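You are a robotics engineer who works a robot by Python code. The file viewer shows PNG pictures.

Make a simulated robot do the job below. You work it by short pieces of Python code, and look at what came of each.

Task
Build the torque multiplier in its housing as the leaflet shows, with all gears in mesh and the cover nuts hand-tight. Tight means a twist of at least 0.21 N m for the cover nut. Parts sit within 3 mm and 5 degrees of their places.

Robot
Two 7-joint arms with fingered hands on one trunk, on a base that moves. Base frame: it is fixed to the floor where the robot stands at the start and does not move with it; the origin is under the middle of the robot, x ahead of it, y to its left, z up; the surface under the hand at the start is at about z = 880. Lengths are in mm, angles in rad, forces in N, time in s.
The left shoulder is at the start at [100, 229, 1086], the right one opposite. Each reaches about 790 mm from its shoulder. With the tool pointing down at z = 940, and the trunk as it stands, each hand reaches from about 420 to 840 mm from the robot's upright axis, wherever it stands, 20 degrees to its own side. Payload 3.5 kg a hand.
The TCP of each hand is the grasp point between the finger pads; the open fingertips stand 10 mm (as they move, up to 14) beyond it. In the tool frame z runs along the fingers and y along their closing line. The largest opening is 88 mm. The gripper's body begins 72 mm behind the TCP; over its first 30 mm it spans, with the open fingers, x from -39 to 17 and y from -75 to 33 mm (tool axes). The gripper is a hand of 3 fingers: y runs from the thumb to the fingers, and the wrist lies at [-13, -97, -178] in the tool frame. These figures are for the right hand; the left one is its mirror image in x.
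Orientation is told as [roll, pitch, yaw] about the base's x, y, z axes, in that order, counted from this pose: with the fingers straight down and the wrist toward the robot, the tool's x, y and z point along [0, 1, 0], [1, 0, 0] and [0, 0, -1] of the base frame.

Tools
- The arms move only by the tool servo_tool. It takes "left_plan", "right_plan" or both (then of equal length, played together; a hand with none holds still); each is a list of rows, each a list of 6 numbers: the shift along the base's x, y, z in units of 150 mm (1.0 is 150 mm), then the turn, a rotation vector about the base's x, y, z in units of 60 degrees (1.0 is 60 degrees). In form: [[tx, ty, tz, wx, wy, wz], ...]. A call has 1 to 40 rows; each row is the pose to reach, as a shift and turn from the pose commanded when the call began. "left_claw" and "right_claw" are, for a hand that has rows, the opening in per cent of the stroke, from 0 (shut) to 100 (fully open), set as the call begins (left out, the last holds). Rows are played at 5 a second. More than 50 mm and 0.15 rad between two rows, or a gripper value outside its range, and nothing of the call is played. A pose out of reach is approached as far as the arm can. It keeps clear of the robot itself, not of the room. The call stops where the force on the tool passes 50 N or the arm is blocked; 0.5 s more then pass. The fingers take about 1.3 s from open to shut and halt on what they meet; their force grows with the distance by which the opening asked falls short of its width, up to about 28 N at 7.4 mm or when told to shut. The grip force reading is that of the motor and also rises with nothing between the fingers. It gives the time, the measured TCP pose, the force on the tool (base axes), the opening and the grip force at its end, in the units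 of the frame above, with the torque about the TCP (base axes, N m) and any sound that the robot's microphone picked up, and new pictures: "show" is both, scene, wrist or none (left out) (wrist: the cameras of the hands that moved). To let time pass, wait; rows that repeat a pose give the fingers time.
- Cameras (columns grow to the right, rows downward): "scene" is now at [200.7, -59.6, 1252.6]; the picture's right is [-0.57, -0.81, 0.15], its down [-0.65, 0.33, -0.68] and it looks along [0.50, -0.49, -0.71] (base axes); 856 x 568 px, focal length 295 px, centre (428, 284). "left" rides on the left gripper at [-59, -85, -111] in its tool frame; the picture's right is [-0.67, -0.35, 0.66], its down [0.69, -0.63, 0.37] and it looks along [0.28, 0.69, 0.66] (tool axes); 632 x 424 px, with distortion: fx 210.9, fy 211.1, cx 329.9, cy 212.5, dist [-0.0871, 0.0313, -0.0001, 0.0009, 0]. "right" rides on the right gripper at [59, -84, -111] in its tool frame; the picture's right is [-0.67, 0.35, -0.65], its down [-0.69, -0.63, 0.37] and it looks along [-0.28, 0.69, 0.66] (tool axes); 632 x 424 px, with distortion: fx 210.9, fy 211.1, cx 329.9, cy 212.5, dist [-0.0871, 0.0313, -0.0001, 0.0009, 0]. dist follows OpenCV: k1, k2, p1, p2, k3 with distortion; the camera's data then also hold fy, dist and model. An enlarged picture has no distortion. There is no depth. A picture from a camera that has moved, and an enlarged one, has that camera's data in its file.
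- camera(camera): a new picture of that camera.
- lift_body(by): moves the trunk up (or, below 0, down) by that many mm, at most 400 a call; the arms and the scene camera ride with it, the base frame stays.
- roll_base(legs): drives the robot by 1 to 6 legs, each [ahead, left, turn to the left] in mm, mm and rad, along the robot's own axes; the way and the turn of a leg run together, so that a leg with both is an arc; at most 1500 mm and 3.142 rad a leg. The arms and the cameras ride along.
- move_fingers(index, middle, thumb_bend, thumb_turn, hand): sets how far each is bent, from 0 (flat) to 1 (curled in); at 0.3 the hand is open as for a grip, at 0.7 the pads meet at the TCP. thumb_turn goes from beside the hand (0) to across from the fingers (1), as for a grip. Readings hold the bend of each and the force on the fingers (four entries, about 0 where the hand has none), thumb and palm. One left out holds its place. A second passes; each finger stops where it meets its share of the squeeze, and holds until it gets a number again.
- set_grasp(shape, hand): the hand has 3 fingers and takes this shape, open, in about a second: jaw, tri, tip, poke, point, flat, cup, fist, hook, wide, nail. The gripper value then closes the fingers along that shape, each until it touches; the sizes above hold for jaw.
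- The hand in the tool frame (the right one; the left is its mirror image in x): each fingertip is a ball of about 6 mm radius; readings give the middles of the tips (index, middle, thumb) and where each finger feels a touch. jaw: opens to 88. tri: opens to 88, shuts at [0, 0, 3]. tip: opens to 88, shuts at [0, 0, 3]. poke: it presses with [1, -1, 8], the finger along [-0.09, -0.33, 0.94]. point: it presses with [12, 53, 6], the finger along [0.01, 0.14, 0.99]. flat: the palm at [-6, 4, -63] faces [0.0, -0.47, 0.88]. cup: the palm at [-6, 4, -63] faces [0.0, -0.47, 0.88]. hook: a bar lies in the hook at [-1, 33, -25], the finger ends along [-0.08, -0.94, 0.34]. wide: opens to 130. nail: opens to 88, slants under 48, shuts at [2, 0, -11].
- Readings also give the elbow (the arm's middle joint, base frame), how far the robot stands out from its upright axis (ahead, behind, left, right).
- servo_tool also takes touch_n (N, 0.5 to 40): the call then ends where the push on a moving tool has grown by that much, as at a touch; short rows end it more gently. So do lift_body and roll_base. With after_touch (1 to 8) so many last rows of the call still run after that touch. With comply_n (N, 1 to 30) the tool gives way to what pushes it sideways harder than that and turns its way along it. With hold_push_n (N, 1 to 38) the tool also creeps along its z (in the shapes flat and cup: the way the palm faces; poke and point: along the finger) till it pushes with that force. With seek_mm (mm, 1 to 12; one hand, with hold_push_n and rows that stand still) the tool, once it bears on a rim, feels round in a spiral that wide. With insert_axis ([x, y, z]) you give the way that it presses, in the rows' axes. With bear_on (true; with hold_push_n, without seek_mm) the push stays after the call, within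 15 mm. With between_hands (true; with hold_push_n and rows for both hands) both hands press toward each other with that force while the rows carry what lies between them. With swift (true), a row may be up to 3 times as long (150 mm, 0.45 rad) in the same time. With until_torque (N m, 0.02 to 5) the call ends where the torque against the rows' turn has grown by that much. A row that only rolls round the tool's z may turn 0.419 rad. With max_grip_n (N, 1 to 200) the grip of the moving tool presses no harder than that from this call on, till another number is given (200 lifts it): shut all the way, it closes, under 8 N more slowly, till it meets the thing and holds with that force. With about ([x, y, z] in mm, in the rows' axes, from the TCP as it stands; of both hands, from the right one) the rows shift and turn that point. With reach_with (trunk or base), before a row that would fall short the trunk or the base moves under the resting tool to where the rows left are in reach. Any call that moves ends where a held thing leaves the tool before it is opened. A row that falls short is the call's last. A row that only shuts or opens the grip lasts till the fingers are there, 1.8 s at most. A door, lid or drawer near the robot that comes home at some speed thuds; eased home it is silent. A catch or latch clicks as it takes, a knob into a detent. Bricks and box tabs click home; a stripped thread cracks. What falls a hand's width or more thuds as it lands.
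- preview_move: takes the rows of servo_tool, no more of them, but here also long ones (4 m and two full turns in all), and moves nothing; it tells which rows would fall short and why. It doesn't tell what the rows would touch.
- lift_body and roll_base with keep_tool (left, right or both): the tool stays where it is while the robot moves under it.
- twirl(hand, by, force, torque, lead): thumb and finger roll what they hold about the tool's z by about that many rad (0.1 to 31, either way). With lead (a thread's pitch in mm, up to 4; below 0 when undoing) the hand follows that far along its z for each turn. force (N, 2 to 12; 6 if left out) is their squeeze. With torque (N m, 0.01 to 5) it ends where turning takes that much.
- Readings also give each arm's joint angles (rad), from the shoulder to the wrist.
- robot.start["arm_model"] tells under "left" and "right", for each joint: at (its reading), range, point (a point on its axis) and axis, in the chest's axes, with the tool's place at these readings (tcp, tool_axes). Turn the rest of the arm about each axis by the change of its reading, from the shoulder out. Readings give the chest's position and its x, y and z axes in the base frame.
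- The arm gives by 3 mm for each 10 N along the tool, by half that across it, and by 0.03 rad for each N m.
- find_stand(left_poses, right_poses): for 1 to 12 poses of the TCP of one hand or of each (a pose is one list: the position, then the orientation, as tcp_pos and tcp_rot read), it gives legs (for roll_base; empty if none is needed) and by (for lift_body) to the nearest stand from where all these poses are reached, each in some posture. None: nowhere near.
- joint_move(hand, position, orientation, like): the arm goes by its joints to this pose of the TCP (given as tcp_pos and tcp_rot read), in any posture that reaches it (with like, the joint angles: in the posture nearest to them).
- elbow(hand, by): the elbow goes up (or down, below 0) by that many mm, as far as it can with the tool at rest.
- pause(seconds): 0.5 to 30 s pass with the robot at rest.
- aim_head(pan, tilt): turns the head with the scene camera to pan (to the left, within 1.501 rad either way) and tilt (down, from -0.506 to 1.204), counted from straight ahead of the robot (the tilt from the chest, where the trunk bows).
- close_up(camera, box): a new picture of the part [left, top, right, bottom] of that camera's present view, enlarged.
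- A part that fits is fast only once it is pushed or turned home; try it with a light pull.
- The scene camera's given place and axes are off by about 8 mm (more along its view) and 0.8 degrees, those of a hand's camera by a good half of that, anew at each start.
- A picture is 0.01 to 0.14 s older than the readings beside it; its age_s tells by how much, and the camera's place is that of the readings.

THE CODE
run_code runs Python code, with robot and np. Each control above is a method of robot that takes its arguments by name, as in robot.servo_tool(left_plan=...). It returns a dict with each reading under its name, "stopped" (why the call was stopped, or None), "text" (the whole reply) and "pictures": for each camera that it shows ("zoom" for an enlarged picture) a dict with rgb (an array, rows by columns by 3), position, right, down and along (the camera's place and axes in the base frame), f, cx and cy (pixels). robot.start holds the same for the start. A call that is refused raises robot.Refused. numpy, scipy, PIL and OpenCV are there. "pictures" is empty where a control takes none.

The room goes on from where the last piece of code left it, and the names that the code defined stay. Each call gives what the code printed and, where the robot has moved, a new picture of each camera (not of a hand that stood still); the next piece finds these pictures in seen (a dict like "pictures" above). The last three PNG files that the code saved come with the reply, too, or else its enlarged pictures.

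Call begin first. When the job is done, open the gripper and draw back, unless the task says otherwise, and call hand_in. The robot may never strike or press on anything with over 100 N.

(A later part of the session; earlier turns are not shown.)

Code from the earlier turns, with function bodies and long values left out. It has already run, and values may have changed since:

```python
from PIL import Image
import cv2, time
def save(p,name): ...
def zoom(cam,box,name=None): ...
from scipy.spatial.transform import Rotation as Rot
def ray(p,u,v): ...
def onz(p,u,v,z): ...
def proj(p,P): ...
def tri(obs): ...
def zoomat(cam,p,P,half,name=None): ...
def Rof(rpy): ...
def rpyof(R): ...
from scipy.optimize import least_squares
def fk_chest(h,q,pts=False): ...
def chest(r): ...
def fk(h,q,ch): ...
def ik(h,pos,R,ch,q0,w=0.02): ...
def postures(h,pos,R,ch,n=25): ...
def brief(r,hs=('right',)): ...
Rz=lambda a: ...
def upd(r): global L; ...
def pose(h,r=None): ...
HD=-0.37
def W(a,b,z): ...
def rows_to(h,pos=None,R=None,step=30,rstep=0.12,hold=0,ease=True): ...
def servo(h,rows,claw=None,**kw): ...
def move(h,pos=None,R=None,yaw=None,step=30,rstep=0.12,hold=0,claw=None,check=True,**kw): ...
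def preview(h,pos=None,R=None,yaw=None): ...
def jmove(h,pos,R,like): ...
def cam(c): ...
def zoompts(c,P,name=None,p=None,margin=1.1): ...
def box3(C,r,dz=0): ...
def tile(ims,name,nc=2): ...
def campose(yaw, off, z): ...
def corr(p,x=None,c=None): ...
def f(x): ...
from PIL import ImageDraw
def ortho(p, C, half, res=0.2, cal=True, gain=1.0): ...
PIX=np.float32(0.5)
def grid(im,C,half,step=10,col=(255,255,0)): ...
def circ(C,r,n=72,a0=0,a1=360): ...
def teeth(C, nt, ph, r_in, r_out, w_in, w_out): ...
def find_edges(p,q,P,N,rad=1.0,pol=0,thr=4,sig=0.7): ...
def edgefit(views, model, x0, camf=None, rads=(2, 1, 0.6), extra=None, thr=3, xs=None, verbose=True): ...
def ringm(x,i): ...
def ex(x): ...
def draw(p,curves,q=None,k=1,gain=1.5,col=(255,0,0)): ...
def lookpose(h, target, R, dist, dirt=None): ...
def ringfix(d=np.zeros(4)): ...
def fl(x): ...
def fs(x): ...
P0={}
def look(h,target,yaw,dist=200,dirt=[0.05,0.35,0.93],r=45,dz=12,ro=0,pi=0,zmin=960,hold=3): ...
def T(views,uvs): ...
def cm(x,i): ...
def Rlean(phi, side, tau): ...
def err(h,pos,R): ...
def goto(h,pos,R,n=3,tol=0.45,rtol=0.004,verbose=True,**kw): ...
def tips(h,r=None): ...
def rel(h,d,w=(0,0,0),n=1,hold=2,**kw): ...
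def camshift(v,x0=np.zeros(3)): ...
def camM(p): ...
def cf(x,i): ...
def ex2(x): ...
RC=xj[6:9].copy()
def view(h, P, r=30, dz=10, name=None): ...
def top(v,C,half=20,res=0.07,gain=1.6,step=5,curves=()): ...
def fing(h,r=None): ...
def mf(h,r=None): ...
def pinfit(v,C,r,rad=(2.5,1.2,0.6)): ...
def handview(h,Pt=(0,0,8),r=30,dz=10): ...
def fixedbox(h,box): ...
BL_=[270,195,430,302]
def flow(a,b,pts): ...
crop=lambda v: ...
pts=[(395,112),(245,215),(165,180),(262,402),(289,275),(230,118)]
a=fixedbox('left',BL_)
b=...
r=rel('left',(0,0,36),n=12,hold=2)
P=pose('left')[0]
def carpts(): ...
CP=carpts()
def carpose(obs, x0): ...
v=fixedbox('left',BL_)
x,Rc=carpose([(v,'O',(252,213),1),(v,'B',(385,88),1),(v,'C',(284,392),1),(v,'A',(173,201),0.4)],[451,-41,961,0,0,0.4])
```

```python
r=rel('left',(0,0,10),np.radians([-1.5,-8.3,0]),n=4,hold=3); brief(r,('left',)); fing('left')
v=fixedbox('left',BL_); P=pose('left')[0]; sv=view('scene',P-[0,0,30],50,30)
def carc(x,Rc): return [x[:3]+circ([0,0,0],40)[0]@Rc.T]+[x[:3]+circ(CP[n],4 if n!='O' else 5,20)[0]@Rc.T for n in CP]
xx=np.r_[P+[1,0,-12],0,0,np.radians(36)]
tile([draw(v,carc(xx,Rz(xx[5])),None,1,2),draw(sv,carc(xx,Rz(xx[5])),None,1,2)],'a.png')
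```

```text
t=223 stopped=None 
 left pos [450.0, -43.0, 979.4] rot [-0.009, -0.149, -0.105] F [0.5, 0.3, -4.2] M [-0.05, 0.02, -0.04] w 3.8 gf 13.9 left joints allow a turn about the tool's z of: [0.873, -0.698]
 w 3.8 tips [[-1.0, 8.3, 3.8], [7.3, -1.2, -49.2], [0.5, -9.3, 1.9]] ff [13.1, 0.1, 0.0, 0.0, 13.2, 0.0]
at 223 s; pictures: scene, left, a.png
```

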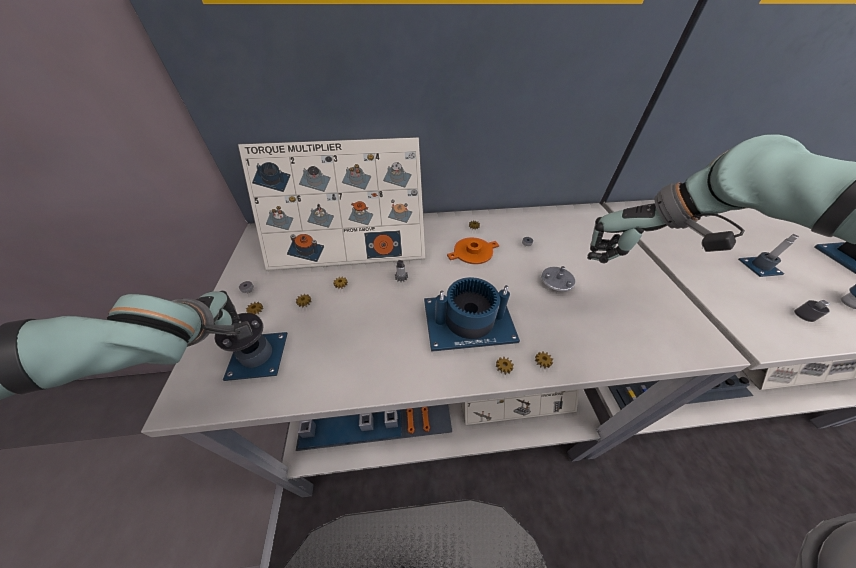

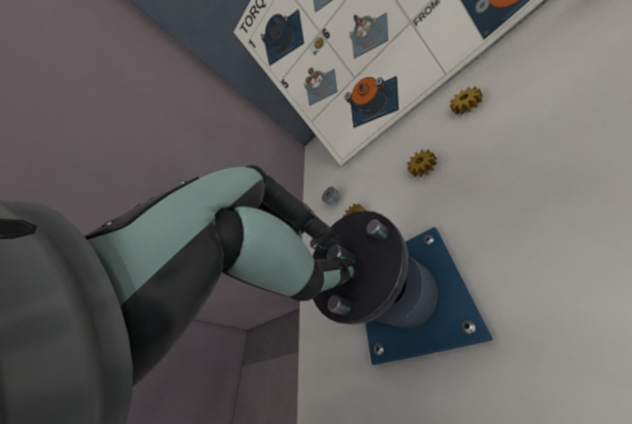

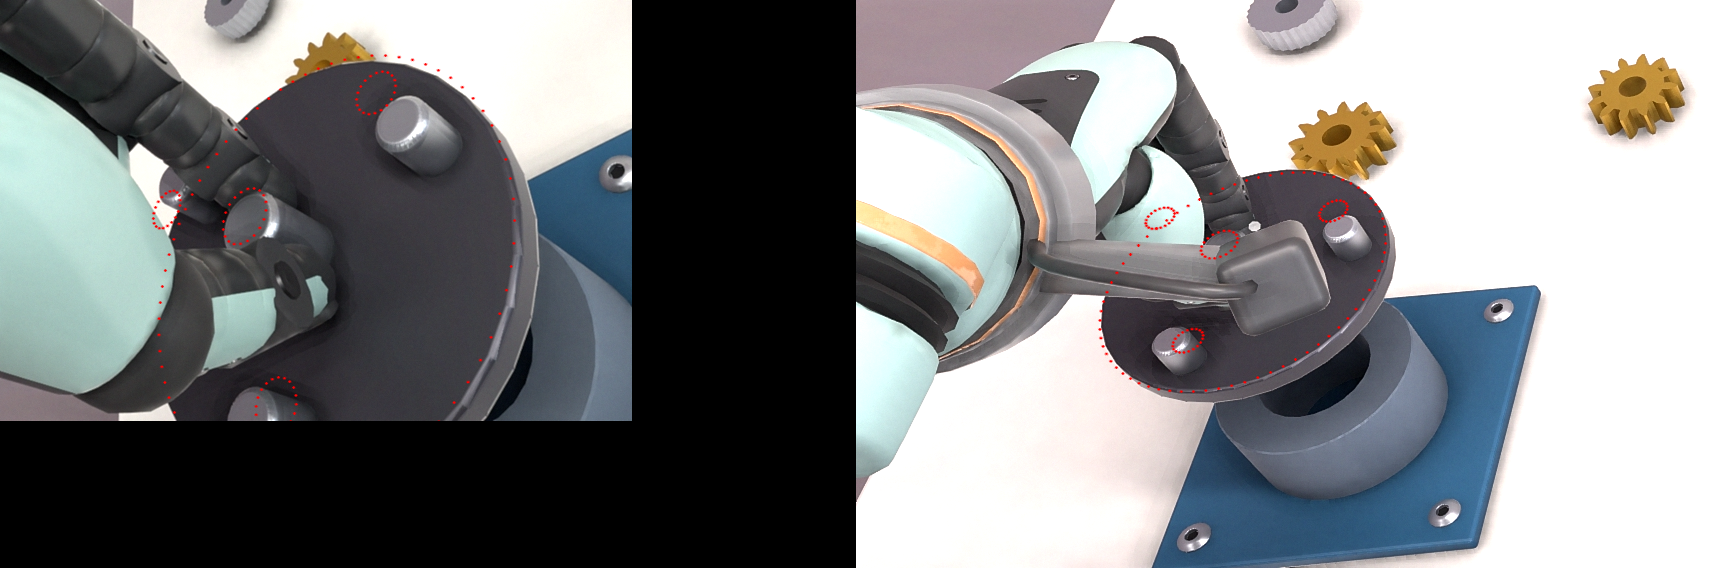

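```python
x,Rc=carpose([(v,'O',(244,221),1),(v,'B',(400,121),1),(v,'C',(250,410),1),(v,'A',(172,189),0.4),(sv,'B',(484,229),.5),(sv,'C',(312,342),.5)],xx)
p,R=pose('left'); print(R.T@(x[:3]-p))
if np.abs(np.degrees(x[3:5])).max()<6:
    Rt=Rz(np.radians(-47))@R
    r=move('left',[p[0],p[1],1055],step=20)
    r=move('left',[RC[0],RC[1],1055],Rt,step=20,rstep=0.06)
    r=move('left',[RC[0],RC[1],1020],Rt,step=10,hold=3); brief(r,('left',)); fing('left')
    v=fixedbox('left',BL_); P=pose('left')[0]; sv=view('scene',P-[0,0,30],50,30); rv=view('right',P-[0,0,30],55,30)
    xx=np.r_[P+[0,0,-12],0,0,np.radians(-21)]
    tile([draw(w,carc(xx,Rz(xx[5])),None,1,1.6) for w in (v,sv,rv)],'a.png')
```

```text
pos [451.92 -40.79 966.04] tilt [ 5.95 -1.31] yaw 27.3 res [ 3.4 -2.2 -2.   0.3 -0.8  1.7 -0.8 -0.1 -1.3  0.6  0.6 -0.7]
[ 2.52 -0.32 13.44]
t=232 stopped=None 
 left pos [327.5, -475.1, 1021.7] rot [-0.006, -0.149, -0.927] F [0.7, 0.2, -4.2] M [0.0, -0.01, 0.03] w 4.5 gf 13.9 left joints allow a turn about the tool's z of: [1.571, -1.396]
 w 4.5 tips [[-1.0, 8.3, 3.8], [7.3, -1.2, -49.2], [-2.8, -10.1, 2.6]] ff [12.8, 0.0, 0.1, 0.1, 12.9, 0.0]
at 232 s; pictures: scene, left, a.png
```

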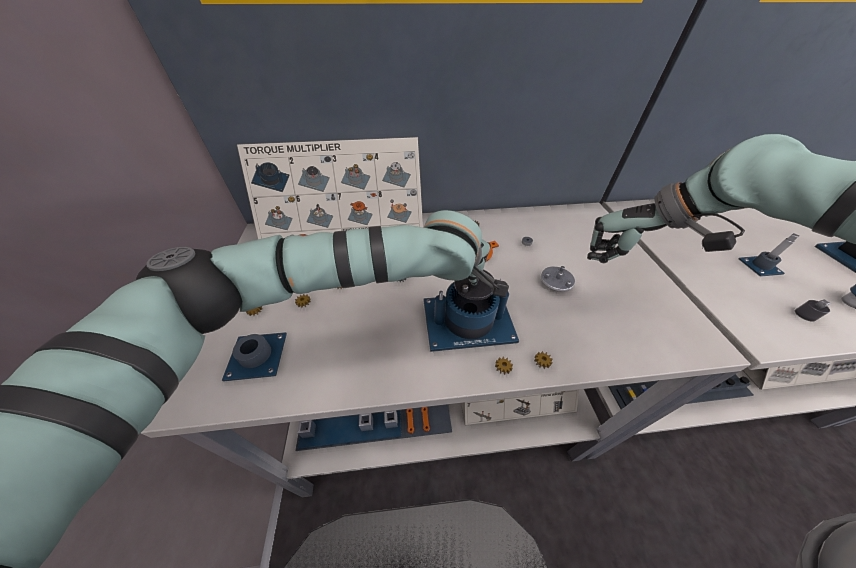

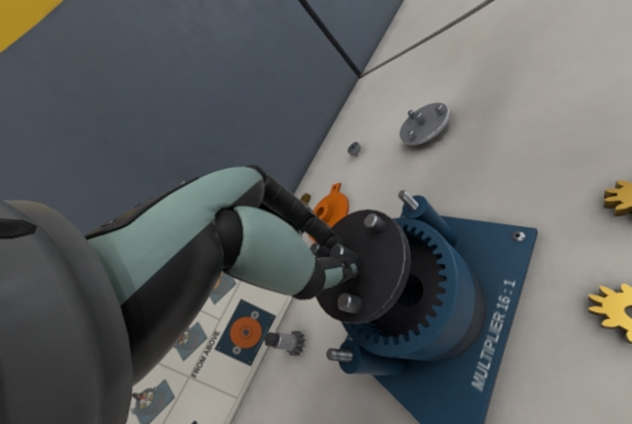

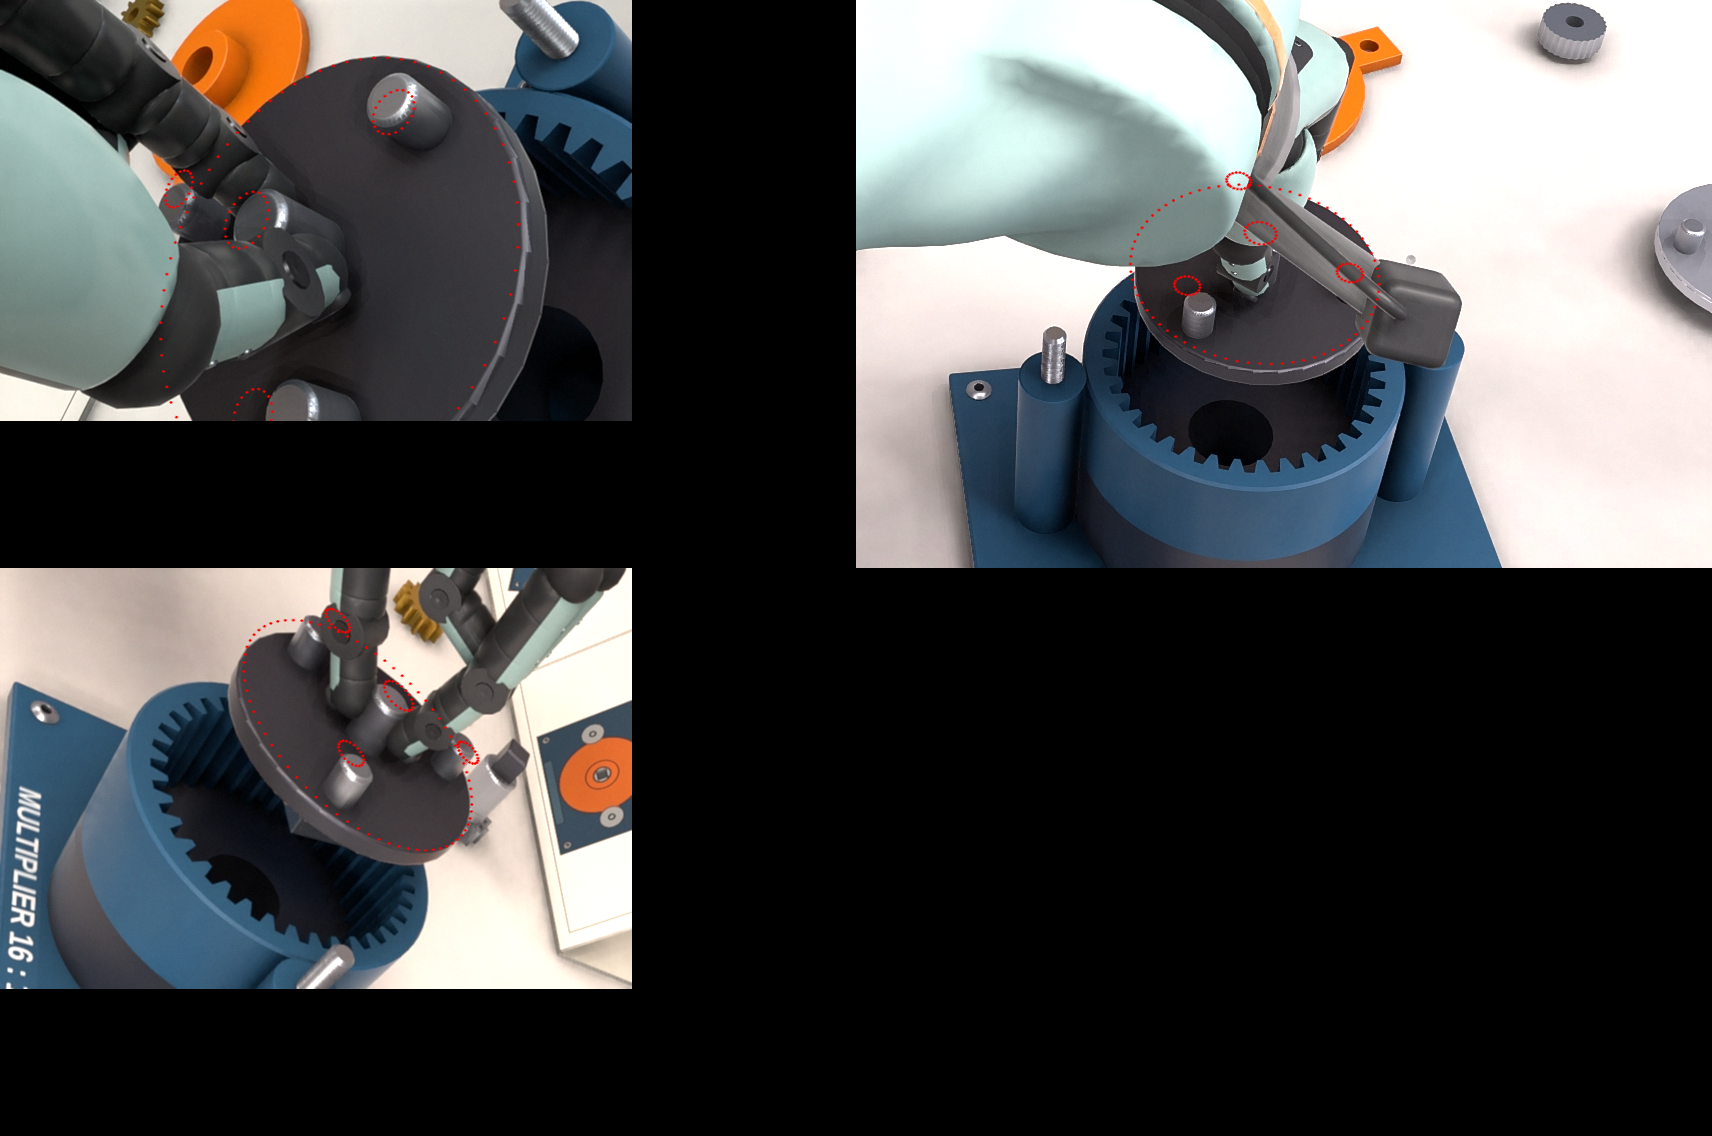

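```python
def reg(v,rads=(2,1,0.6),sig=1.5):
    # shift the camera so that the ring top fits; returns a copy
    q0=corr(v)
    def cf(x,i):
        q=dict(q0); q['position']=q0['position']+x; return q
    x=edgefit([v],lambda x,i:ringfix()[:2],np.zeros(3),cf,rads=rads,verbose=False,extra=lambda x:x/sig)
    w=dict(v); w['position']=np.array(v['position'])+x; w['shift']=x; return w
sv2,rv2=reg(sv),reg(rv); print(sv2['shift'],rv2['shift'])
x,Rc=carpose([(v,'O',(257,218),.5),(v,'B',(390,98),.5),(v,'C',(290,406),.5),(v,'A',(171,206),0.3),(sv2,'C',(343,302),1),(rv2,'O',(391,130),1),(rv2,'B',(354,197),1),(rv2,'A',(463,181),.5)],xx)
print(pose('left')[0],RC)
tile([draw(w,carc(x,Rc)+ringfix()[:1],None,1,1.6) for w in (v,sv2,rv2)],'a.png')
```

```text
[ 0.17 -0.33 -0.23] [ 0.23  0.67 -0.48]
pos [ 325.6  -476.16 1008.84] tilt [-2.36 -1.16] yaw -14.4 res [ 1.3  0.3  3.  -0.9  0.3  4.   2.4 -1.5  0.1 -1.2  2.1  0.3  2.6  0.2  0.3 -1.7]
[ 327.5 -475.1 1021.7] [ 325.34 -475.5   967.25]
at 232 s; pictures: a.png
```

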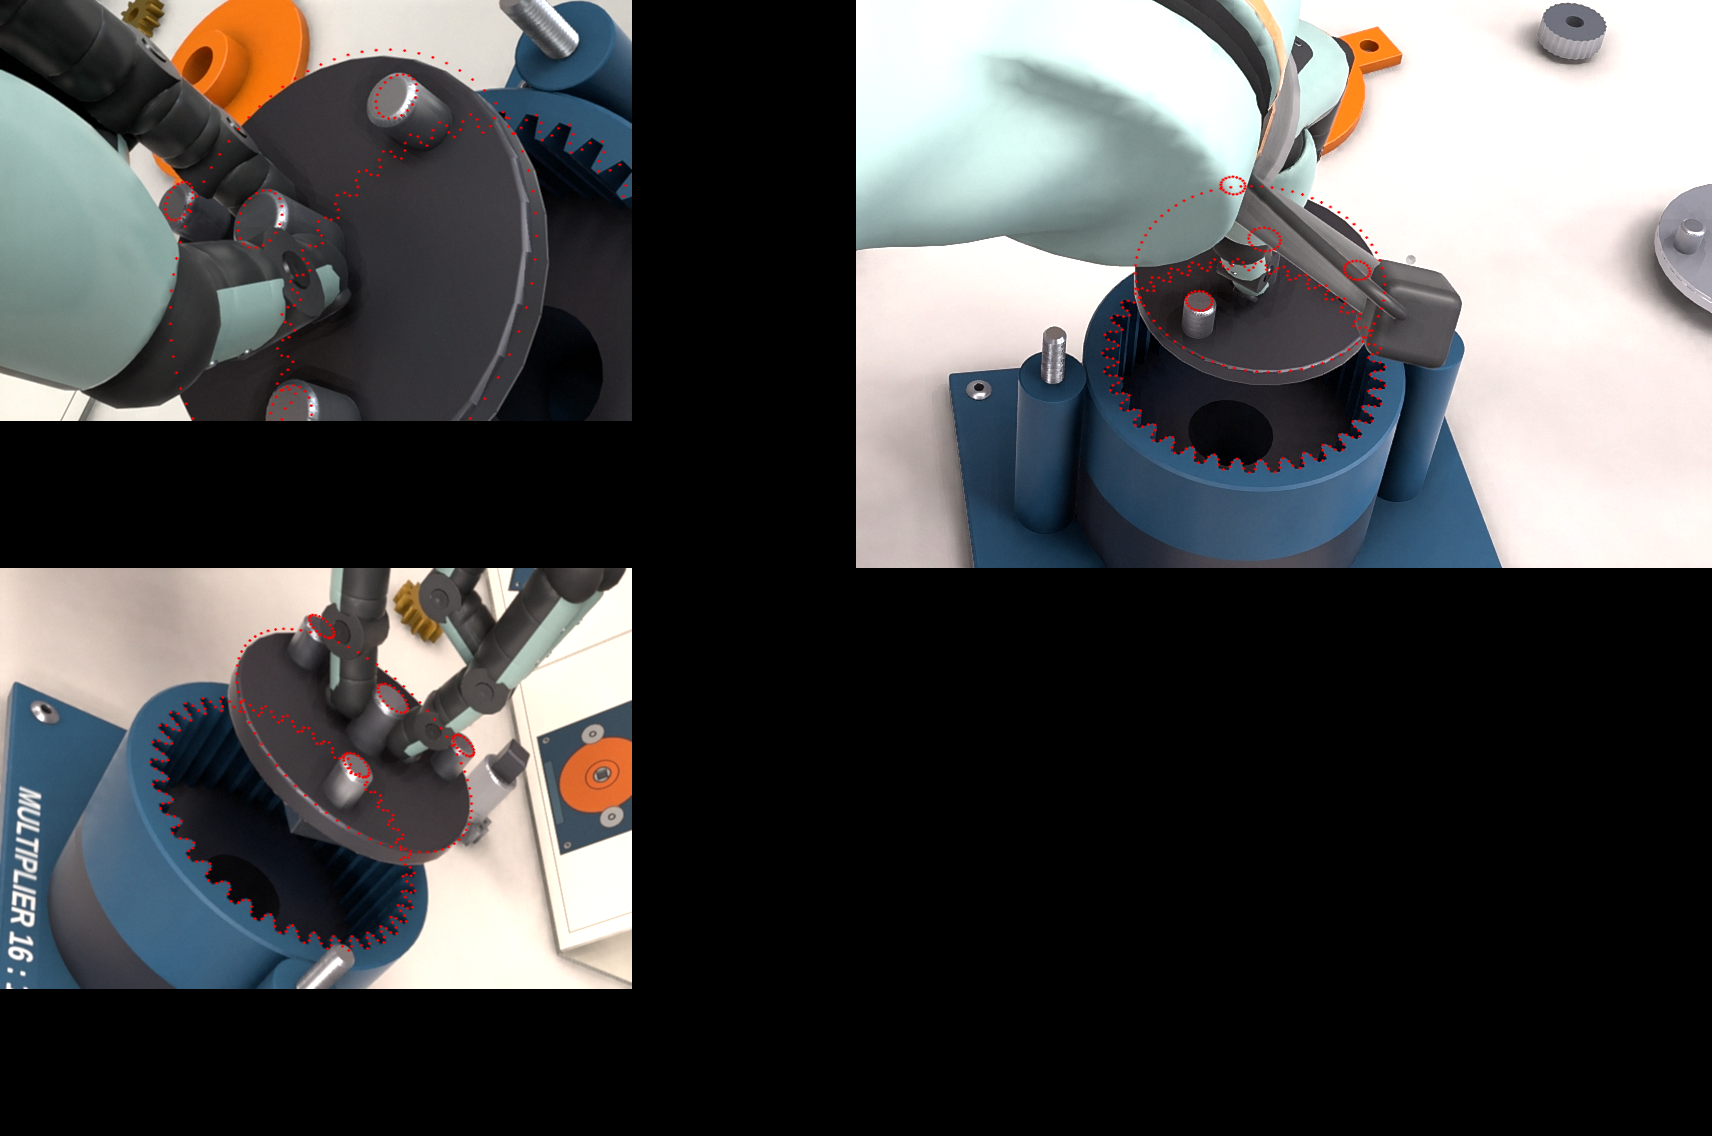

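```python
r=rel('left',(-0.5,1.1,-20),np.radians([1,0,-3]),n=4,hold=1)
r=rel('left',(0,0,-60),n=20,hold=1,touch_n=2.5); brief(r,('left',)); fing('left')
v=fixedbox('left',BL_); P=pose('left')[0]; sv=view('scene',RC-[0,0,10],55,20); rv=view('right',RC-[0,0,10],55,20)
tile([v,sv,rv],'a.png')
```

```text
t=237 stopped=stopped in row 17 (left hand): the force on the tool changed by as much as was asked; the commanded pose now lies on the row's line, as far along as the tool got 
 left pos [327.6, -475.9, 955.0] rot [-0.004, -0.131, -0.982] F [-0.3, 0.5, -4.1] M [0.01, -0.02, 0.01] w 4.1 gf 14.0 left joints allow a turn about the tool's z of: [1.571, -1.396] stopped in row 17 (left hand): the force on the tool changed by as much as was asked; the commanded pose now lies on the row's line, as far along as the tool got
 w 4.1 tips [[-1.0, 8.3, 3.8], [7.3, -1.2, -49.2], [0.3, -11.5, 2.1]] ff [13.1, 0.0, 0.0, 0.1, 13.7, 0.0]
at 237 s; pictures: scene, left, a.png
```

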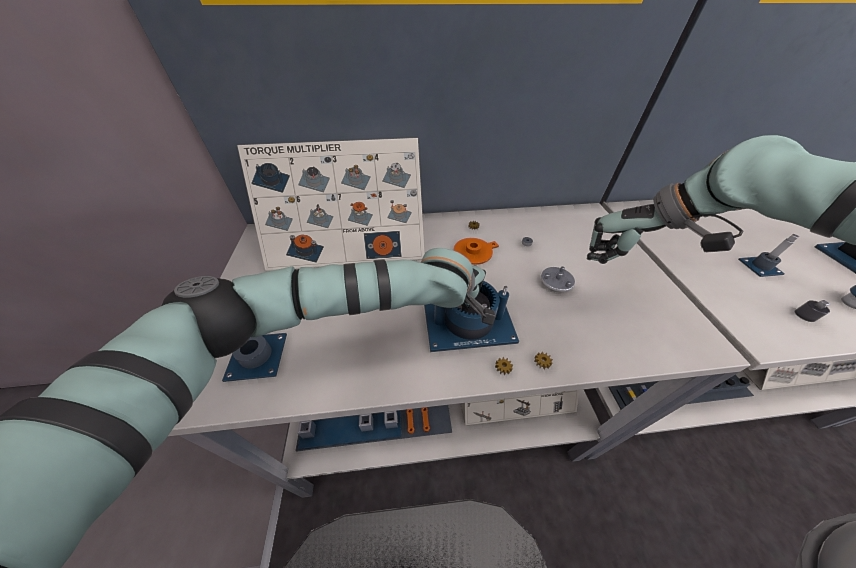

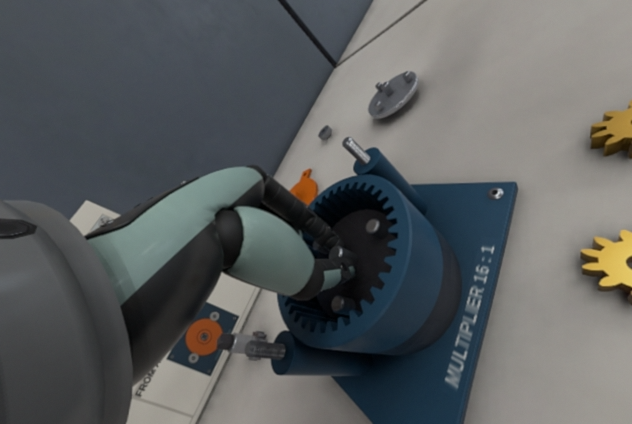

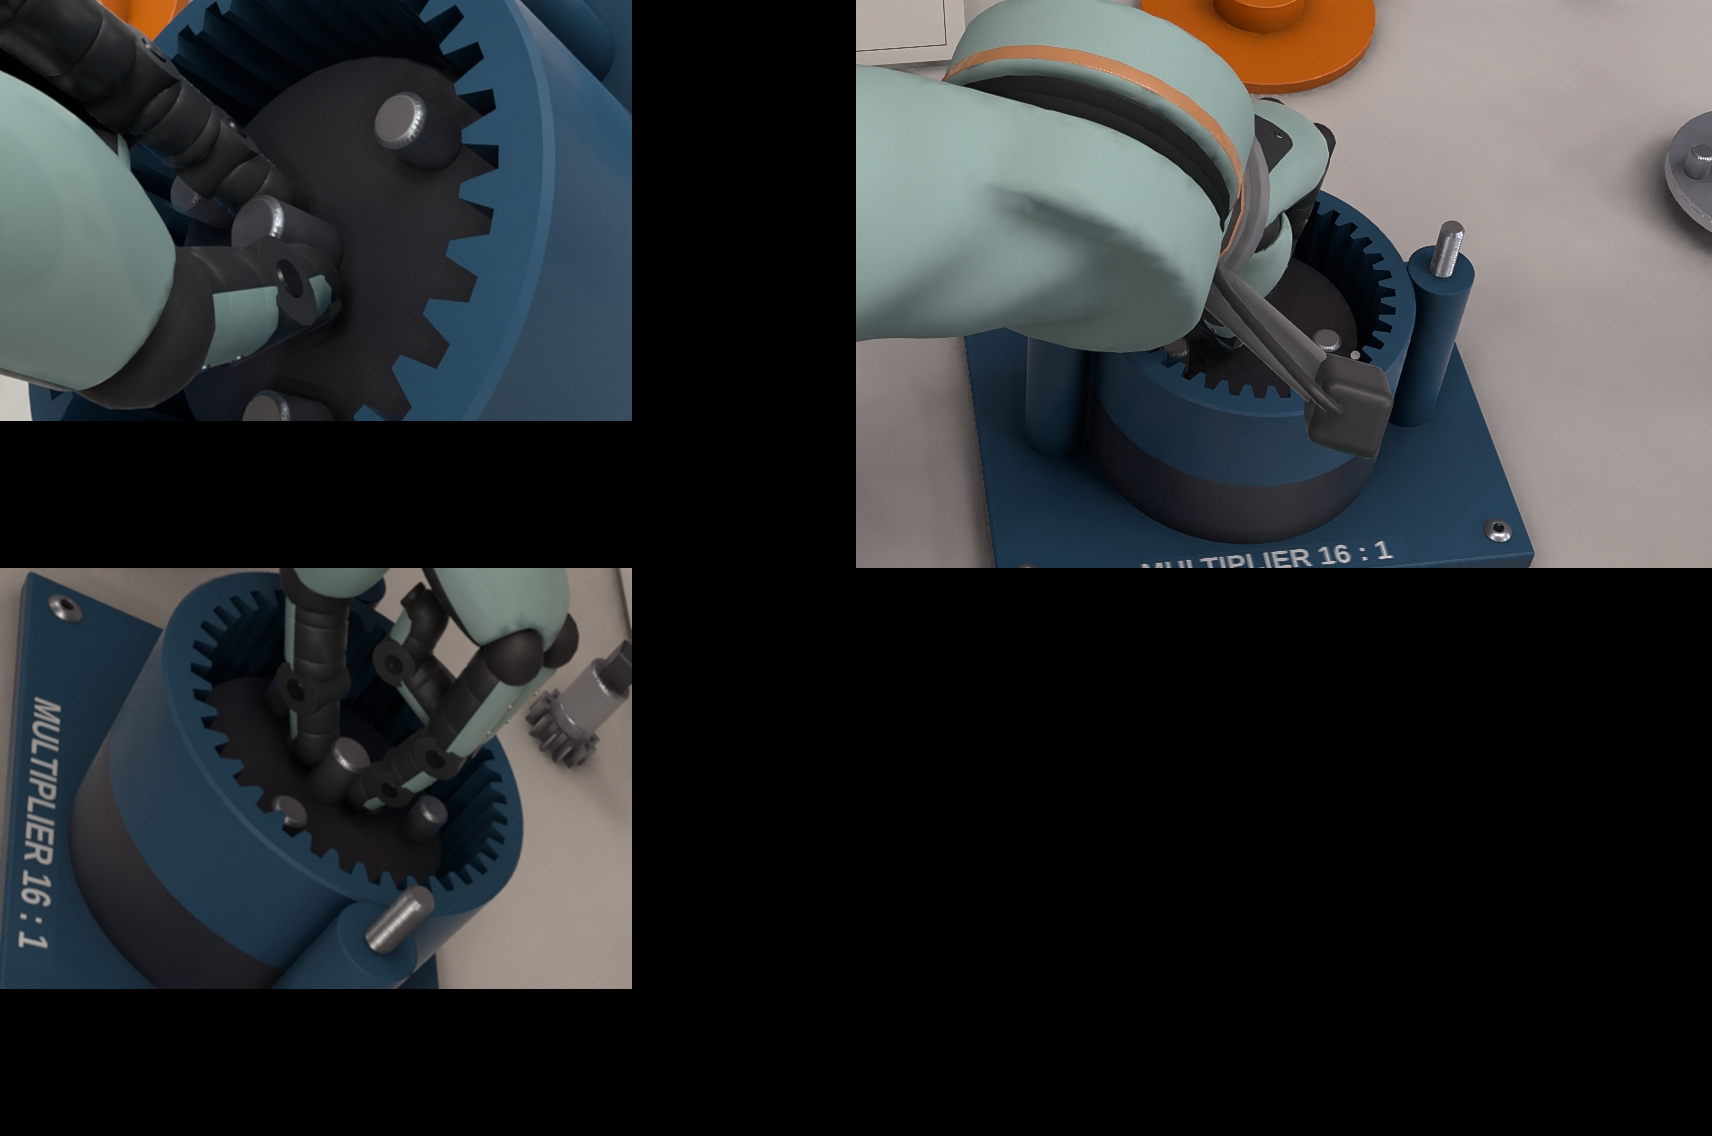

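```python
for i in range(8):
    r=rel('left',(0,0,-1.5),hold=3); F=mf('left'); print(r['left_tcp_pos'],F,r['left_gripper_width'])
    if F[2]>0.0 or np.linalg.norm(F[:2])>4: break
rv=view('right',RC-[0,0,20],45,10); v=fixedbox('left',BL_)
xx=np.r_[RC[:2],933.5,0,0,np.radians(-21)]
tile([draw(w,carc(xx,Rz(xx[5])),None,1.3,1.8) for w in (v,reg(rv))],'a.png')
```

```text
[327.8, -476.0, 954.7] [-0.49  0.24 -3.75] 3.6
[327.1, -476.1, 953.9] [-0.25  1.15 -4.08] 5.0
[326.0, -475.3, 952.4] [ 0.12  0.68 -4.16] 4.5
[327.9, -476.0, 950.7] [-0.64  1.28 -3.85] 3.8
[327.0, -474.5, 950.0] [-0.91  1.47 -3.61] 4.0
[327.2, -476.0, 948.5] [-1.29  2.02 -3.64] 4.6
[325.5, -476.2, 946.9] [-1.2  0.2 -3.4] 5.2
[326.2, -475.5, 946.7] [-1.88 -1.69  0.43] 5.2
at 245 s; pictures: scene, left, a.png
```

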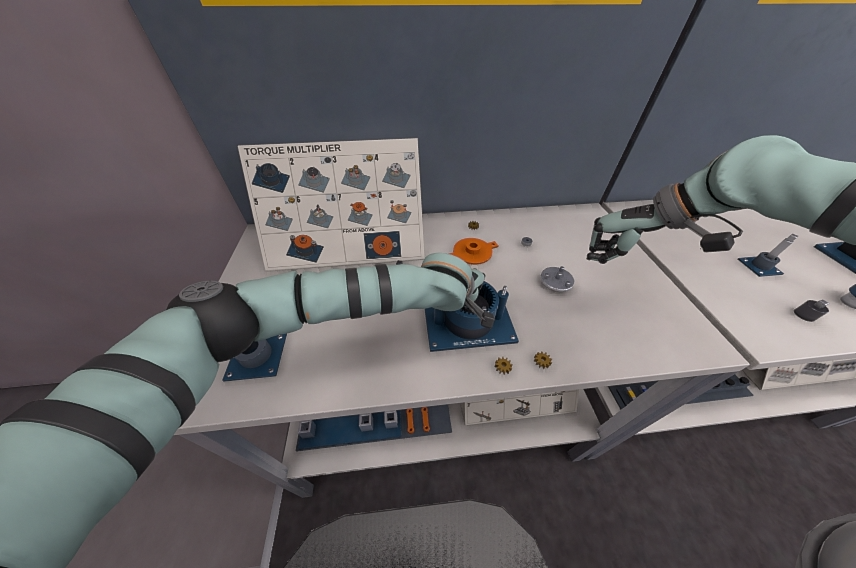

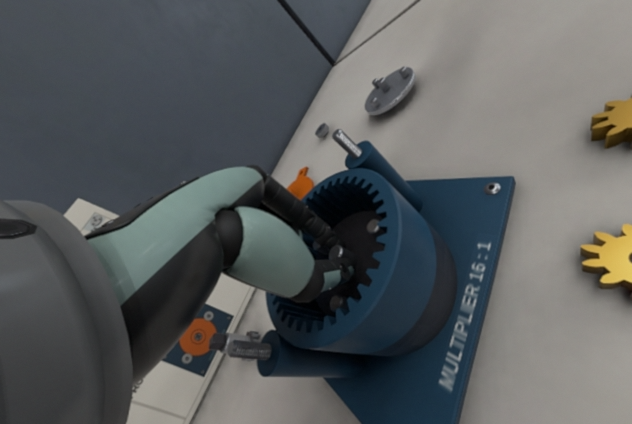

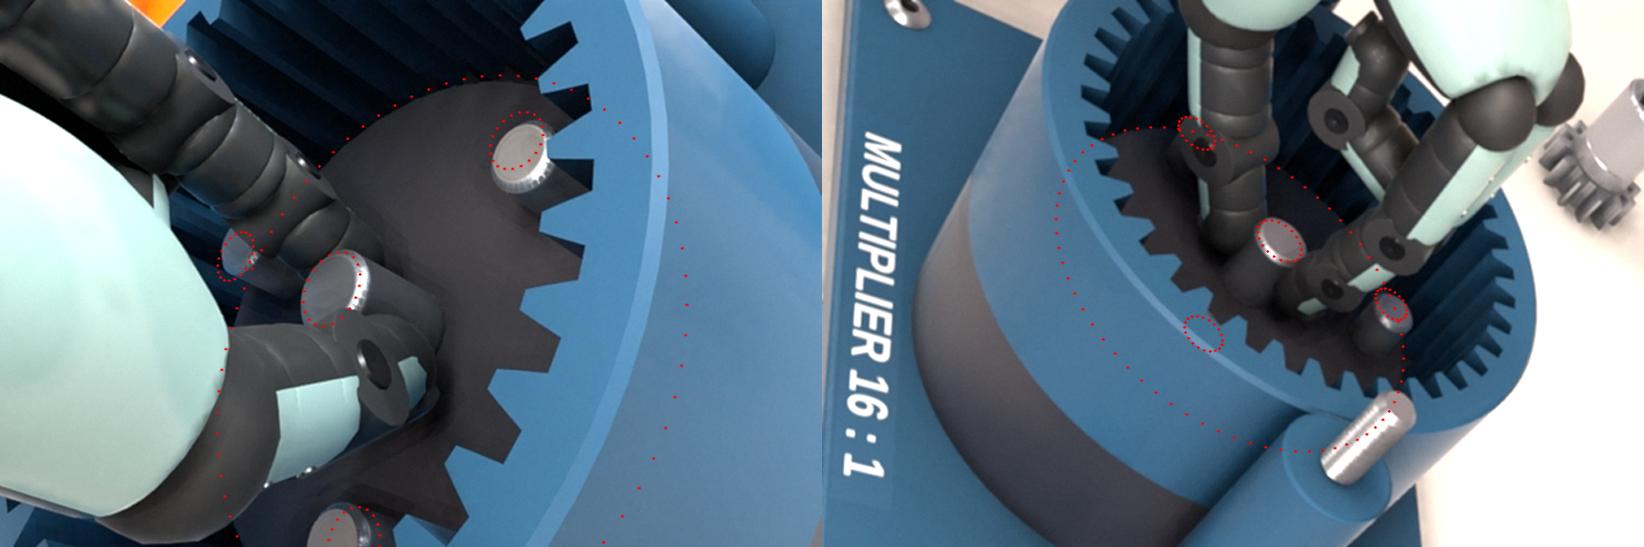

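```python
r=servo('left',[[0]*6]*5,claw=22); brief(r,('left',)); fing('left')
r=rel('left',(0,0,90),n=9)
r=move('left',W(450,150,1120),yaw=HD-0.6)
move('right',[290,-560,1080],yaw=HD+0.5)
def lookv(h,target,yaw,dist=200,dirt=[0.05,0.35,0.93],r=45,dz=12,ro=0,pi=0,zmin=960):
    R=Rz(yaw)@Rof([ro,pi,0]); t=lookpose(h,target,R,dist,dirt); assert t[2]>zmin,t
    move(h,t,R,hold=3); return view(h,target,r,dz)
va=reg(lookv('right',RC-[0,0,10],HD+0.3,200,pi=np.radians(25),r=56,zmin=1015)); sv=reg(view('scene',RC-[0,0,10],56,15))
xx=np.r_[RC[:2],933.5,0,0,np.radians(-21)]
print(va['shift'],sv['shift'])
tile([draw(w,carc(xx,Rz(xx[5])),None,k,1.8) for w,k in ((va,1.35),(sv,1))],'a.png')
```

```text
t=247 stopped=None 
 left pos [327.1, -475.9, 947.0] rot [-0.005, -0.134, -0.982] F [-0.7, 0.3, 0.0] M [0.0, 0.01, -0.07] w 20.0 gf 0.1 left joints allow a turn about the tool's z of: [1.396, -1.222]
 w 20.0 tips [[-0.2, 16.3, 3.0], [6.6, -3.0, -39.5], [-0.3, -16.1, 1.7]] ff [0.0, 0.0, 0.1, 0.1, 0.0, 0.0]
[-1.39 -0.53 -0.48] [ 0.17 -0.31 -0.17]
at 256 s; pictures: scene, right, left, a.png
```

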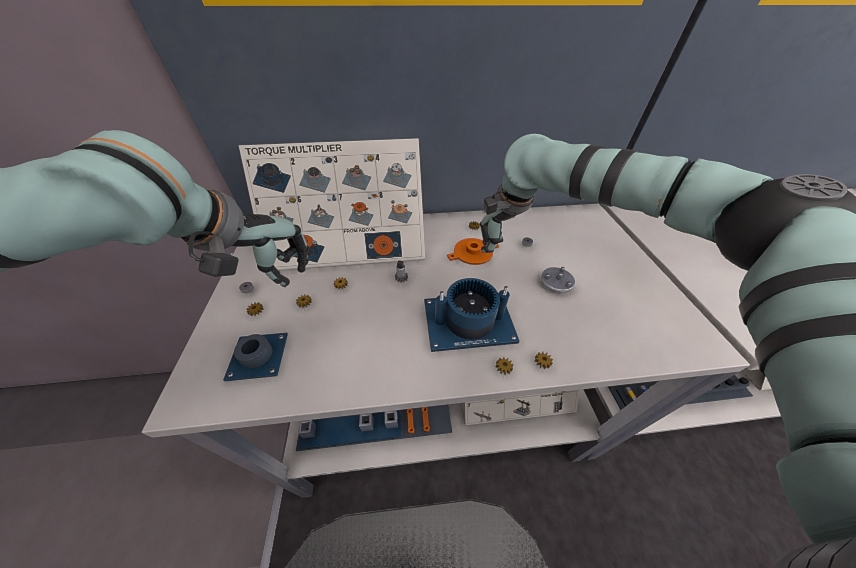

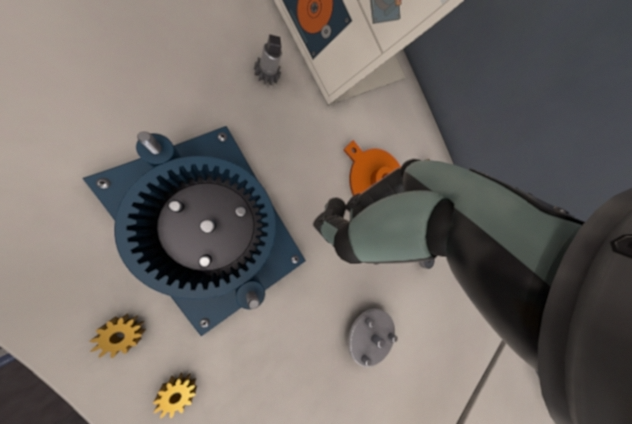

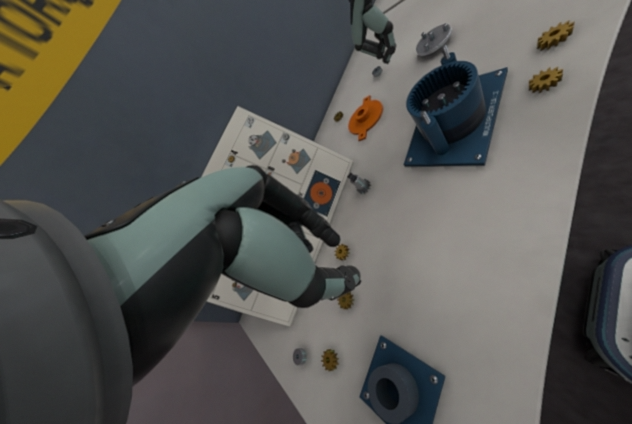

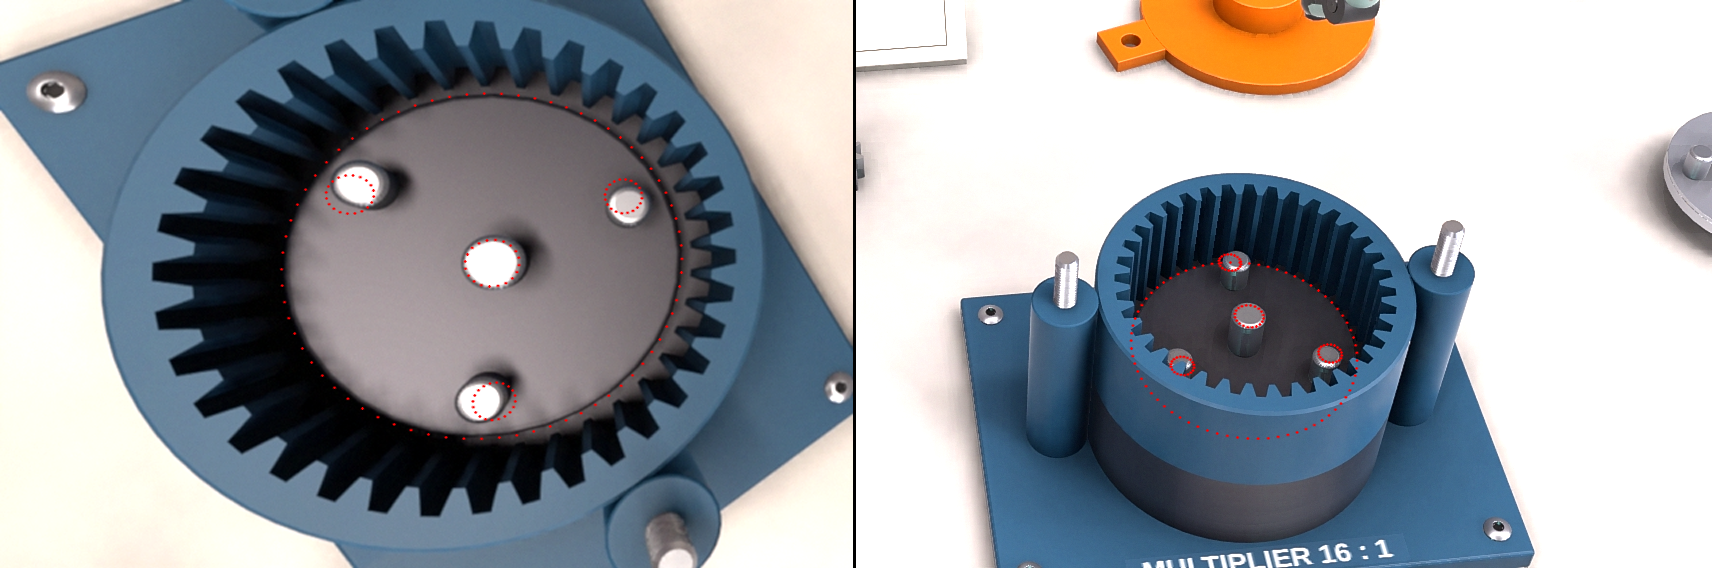

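```python
k=1.35
x,Rc=carpose([(va,'O',(492.5/k,263/k),1),(va,'A',(626/k,203/k),1),(va,'C',(358/k,185/k),1),(va,'B',(481/k,399/k),1),(sv,'O',(392,316),1),(sv,'A',(379,261),1),(sv,'B',(473,354),.7)],xx)
CAR1=x.copy()
move('right',[230,-560,1070],yaw=HD+0.3)
G5=[lookv('right',P0['g5'],HD+0.2,170,r=22,dz=8,pi=np.radians(15),zmin=930),lookv('right',P0['g5'],HD+1.0,170,r=22,dz=8,zmin=930)]
G5.append(view('scene',P0['g5'],22,8))
tile([top(G5[0],P0['g5'],22,0.08,gain=1.2),top(G5[1],P0['g5'],22,0.08,gain=1.2),top(G5[2],P0['g5'],22,0.08,gain=1.2)],'a.png',3)
```

```text
pos [ 325.37 -475.67  933.81] tilt [-2.15  0.69] yaw -25.0 res [-0.9 -1.4  1.4 -0.2 -0.3  0.1  0.7  1.8 -0.1 -0.3  0.   0.3 -0.8  1. ]
at 261 s; pictures: scene, right, a.png
```

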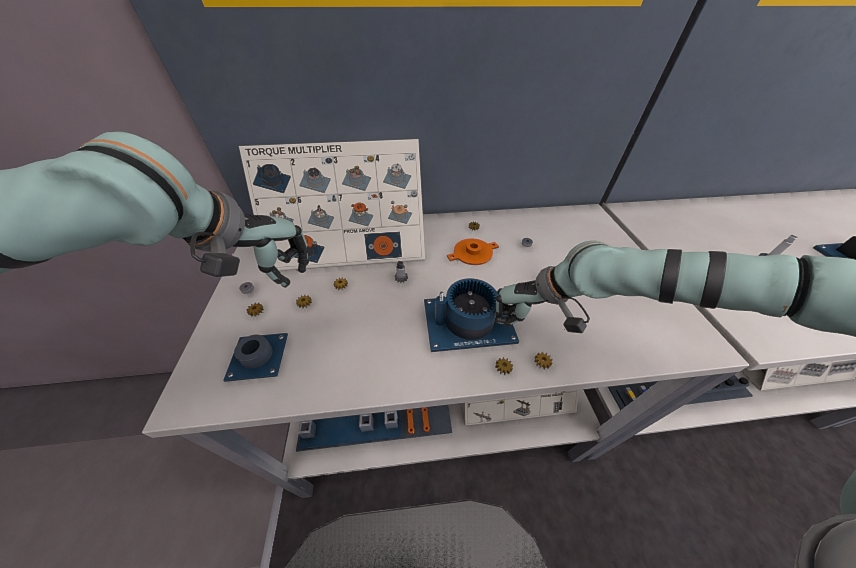

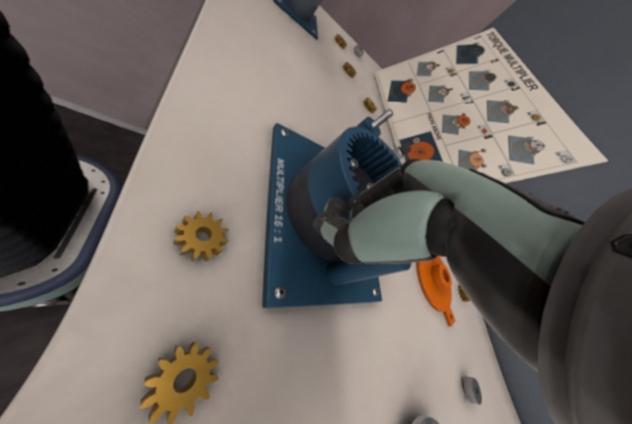

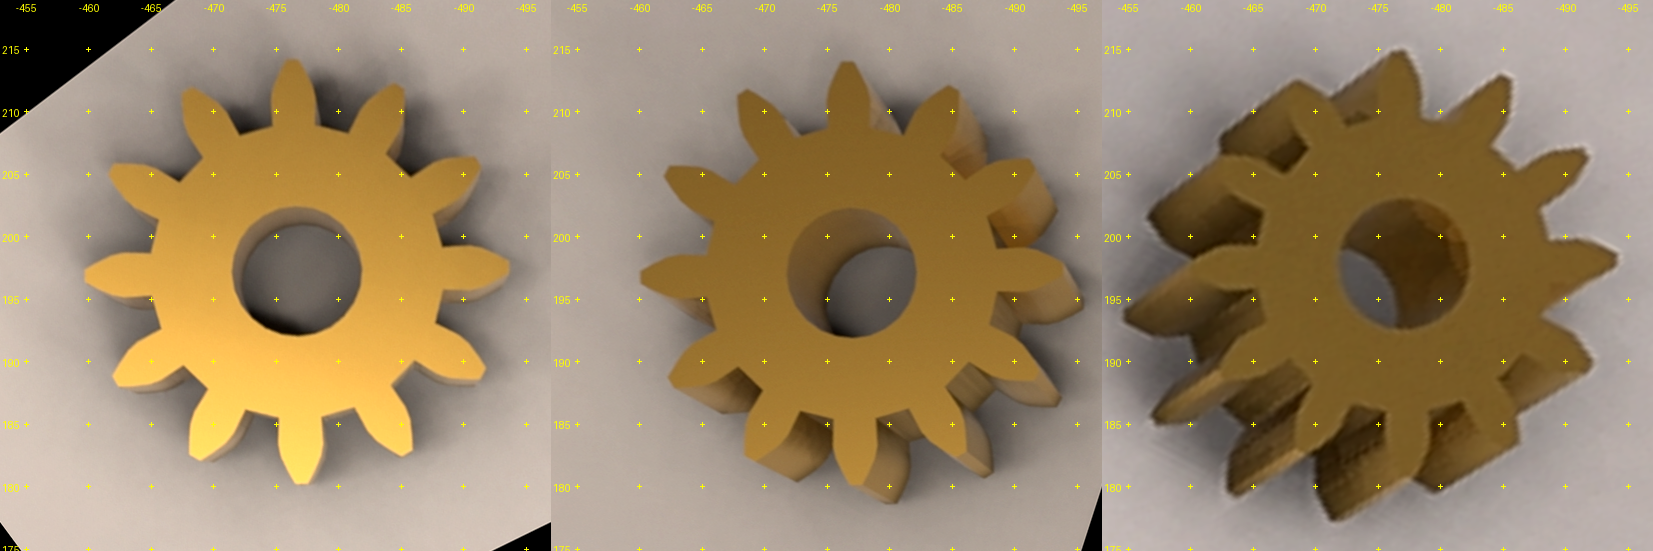

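```python
print(pose('right')[0])
rel('right',(-20,-20,0),n=2,hold=0); rel('right',(0,0,130),n=6,hold=0)
upd(robot.set_grasp(shape='tip',hand='right'))
cs=corr(view('scene',RC))['position']
P=np.array([290,-470,1130.]); xd=(cs-P); xd/=np.linalg.norm(xd); print(xd)
yaw=np.arctan2(xd[1],xd[0])-np.pi/2; R=Rz(yaw)@Rof([np.radians(30),0,0]); print(np.degrees(yaw),R[:,0]); print(preview('right',P,R)[:100])
r=move('right',P,R,hold=3)
def toolortho(v,h,x0,c=(0,-20),half=55,res=0.18,gain=2.2):
    p,R=pose(h,v['r']); n=int(2*half/res)+1; g=np.linspace(-half,half,n); Yg,Zg=np.meshgrid(c[0]-g,c[1]+g)
    uv=proj(corr(v),p+np.c_[np.full(Yg.size,x0),Yg.ravel(),Zg.ravel()]@R.T).astype(np.float32)-PIX
    im=np.clip(cv2.remap(v['rgb'],uv[:,0].reshape(n,n),uv[:,1].reshape(n,n),cv2.INTER_CUBIC)*float(gain),0,255).astype(np.uint8)
    I=Image.fromarray(im); d=ImageDraw.Draw(I); k=(n-1)/(2*half)
    for y in range(-50,60,10):
        for z in range(-70,40,10):
            u=(c[0]+half-y)*k; w=(z-c[1]+half)*k; d.line([u-2,w,u+2,w],fill=(255,255,0)); d.line([u,w-2,u,w+2],fill=(255,255,0))
            if y==50: d.text((0,w-5),str(z),fill=(255,0,0))
            if z==-70: d.text((u-8,0),str(y),fill=(255,0,0))
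    for t in v['r'][h+'_fingertips']:
        u=(c[0]+half-t[1])*k; w=(t[2]-c[1]+half)*k; d.ellipse([u-3,w-3,u+3,w+3],fill=(255,0,0))
    return np.array(I)
ims=[]
for op in (24,34,44):
    r=servo('right',[[0]*6]*5,claw=op); fing('right'); ims.append(toolortho(view('scene',P+[0,0,20],60,30),'right',0))
tile(ims,'a.png',3)
```

```text
[ 256.1 -514.3  940.8]
[-0.57  0.54  0.62]
46.29207203745118 [-0.63  0.6   0.5 ]
every row is in reach
right fingertips at the last pose, as now bent (base frame): [[322.0, -435.0, 
 w 20.8 tips [[0.4, 15.7, 3.0], [-7.7, -2.2, -40.7], [-0.3, -16.9, 2.0]] ff [0.1, 0.1, 0.1, 0.0, 0.1, 0.0]
 w 30.5 tips [[0.6, 21.2, 3.2], [-7.7, -2.2, -40.7], [-0.2, -20.7, 2.1]] ff [0.0, 0.0, 0.0, 0.0, 0.0, 0.0]
 w 37.9 tips [[-0.3, 24.9, 2.1], [-7.7, -2.2, -40.7], [-0.6, -26.2, 2.0]] ff [0.1, 0.0, 0.0, 0.0, 0.0, 0.0]
at 272 s; pictures: scene, right, a.png
```

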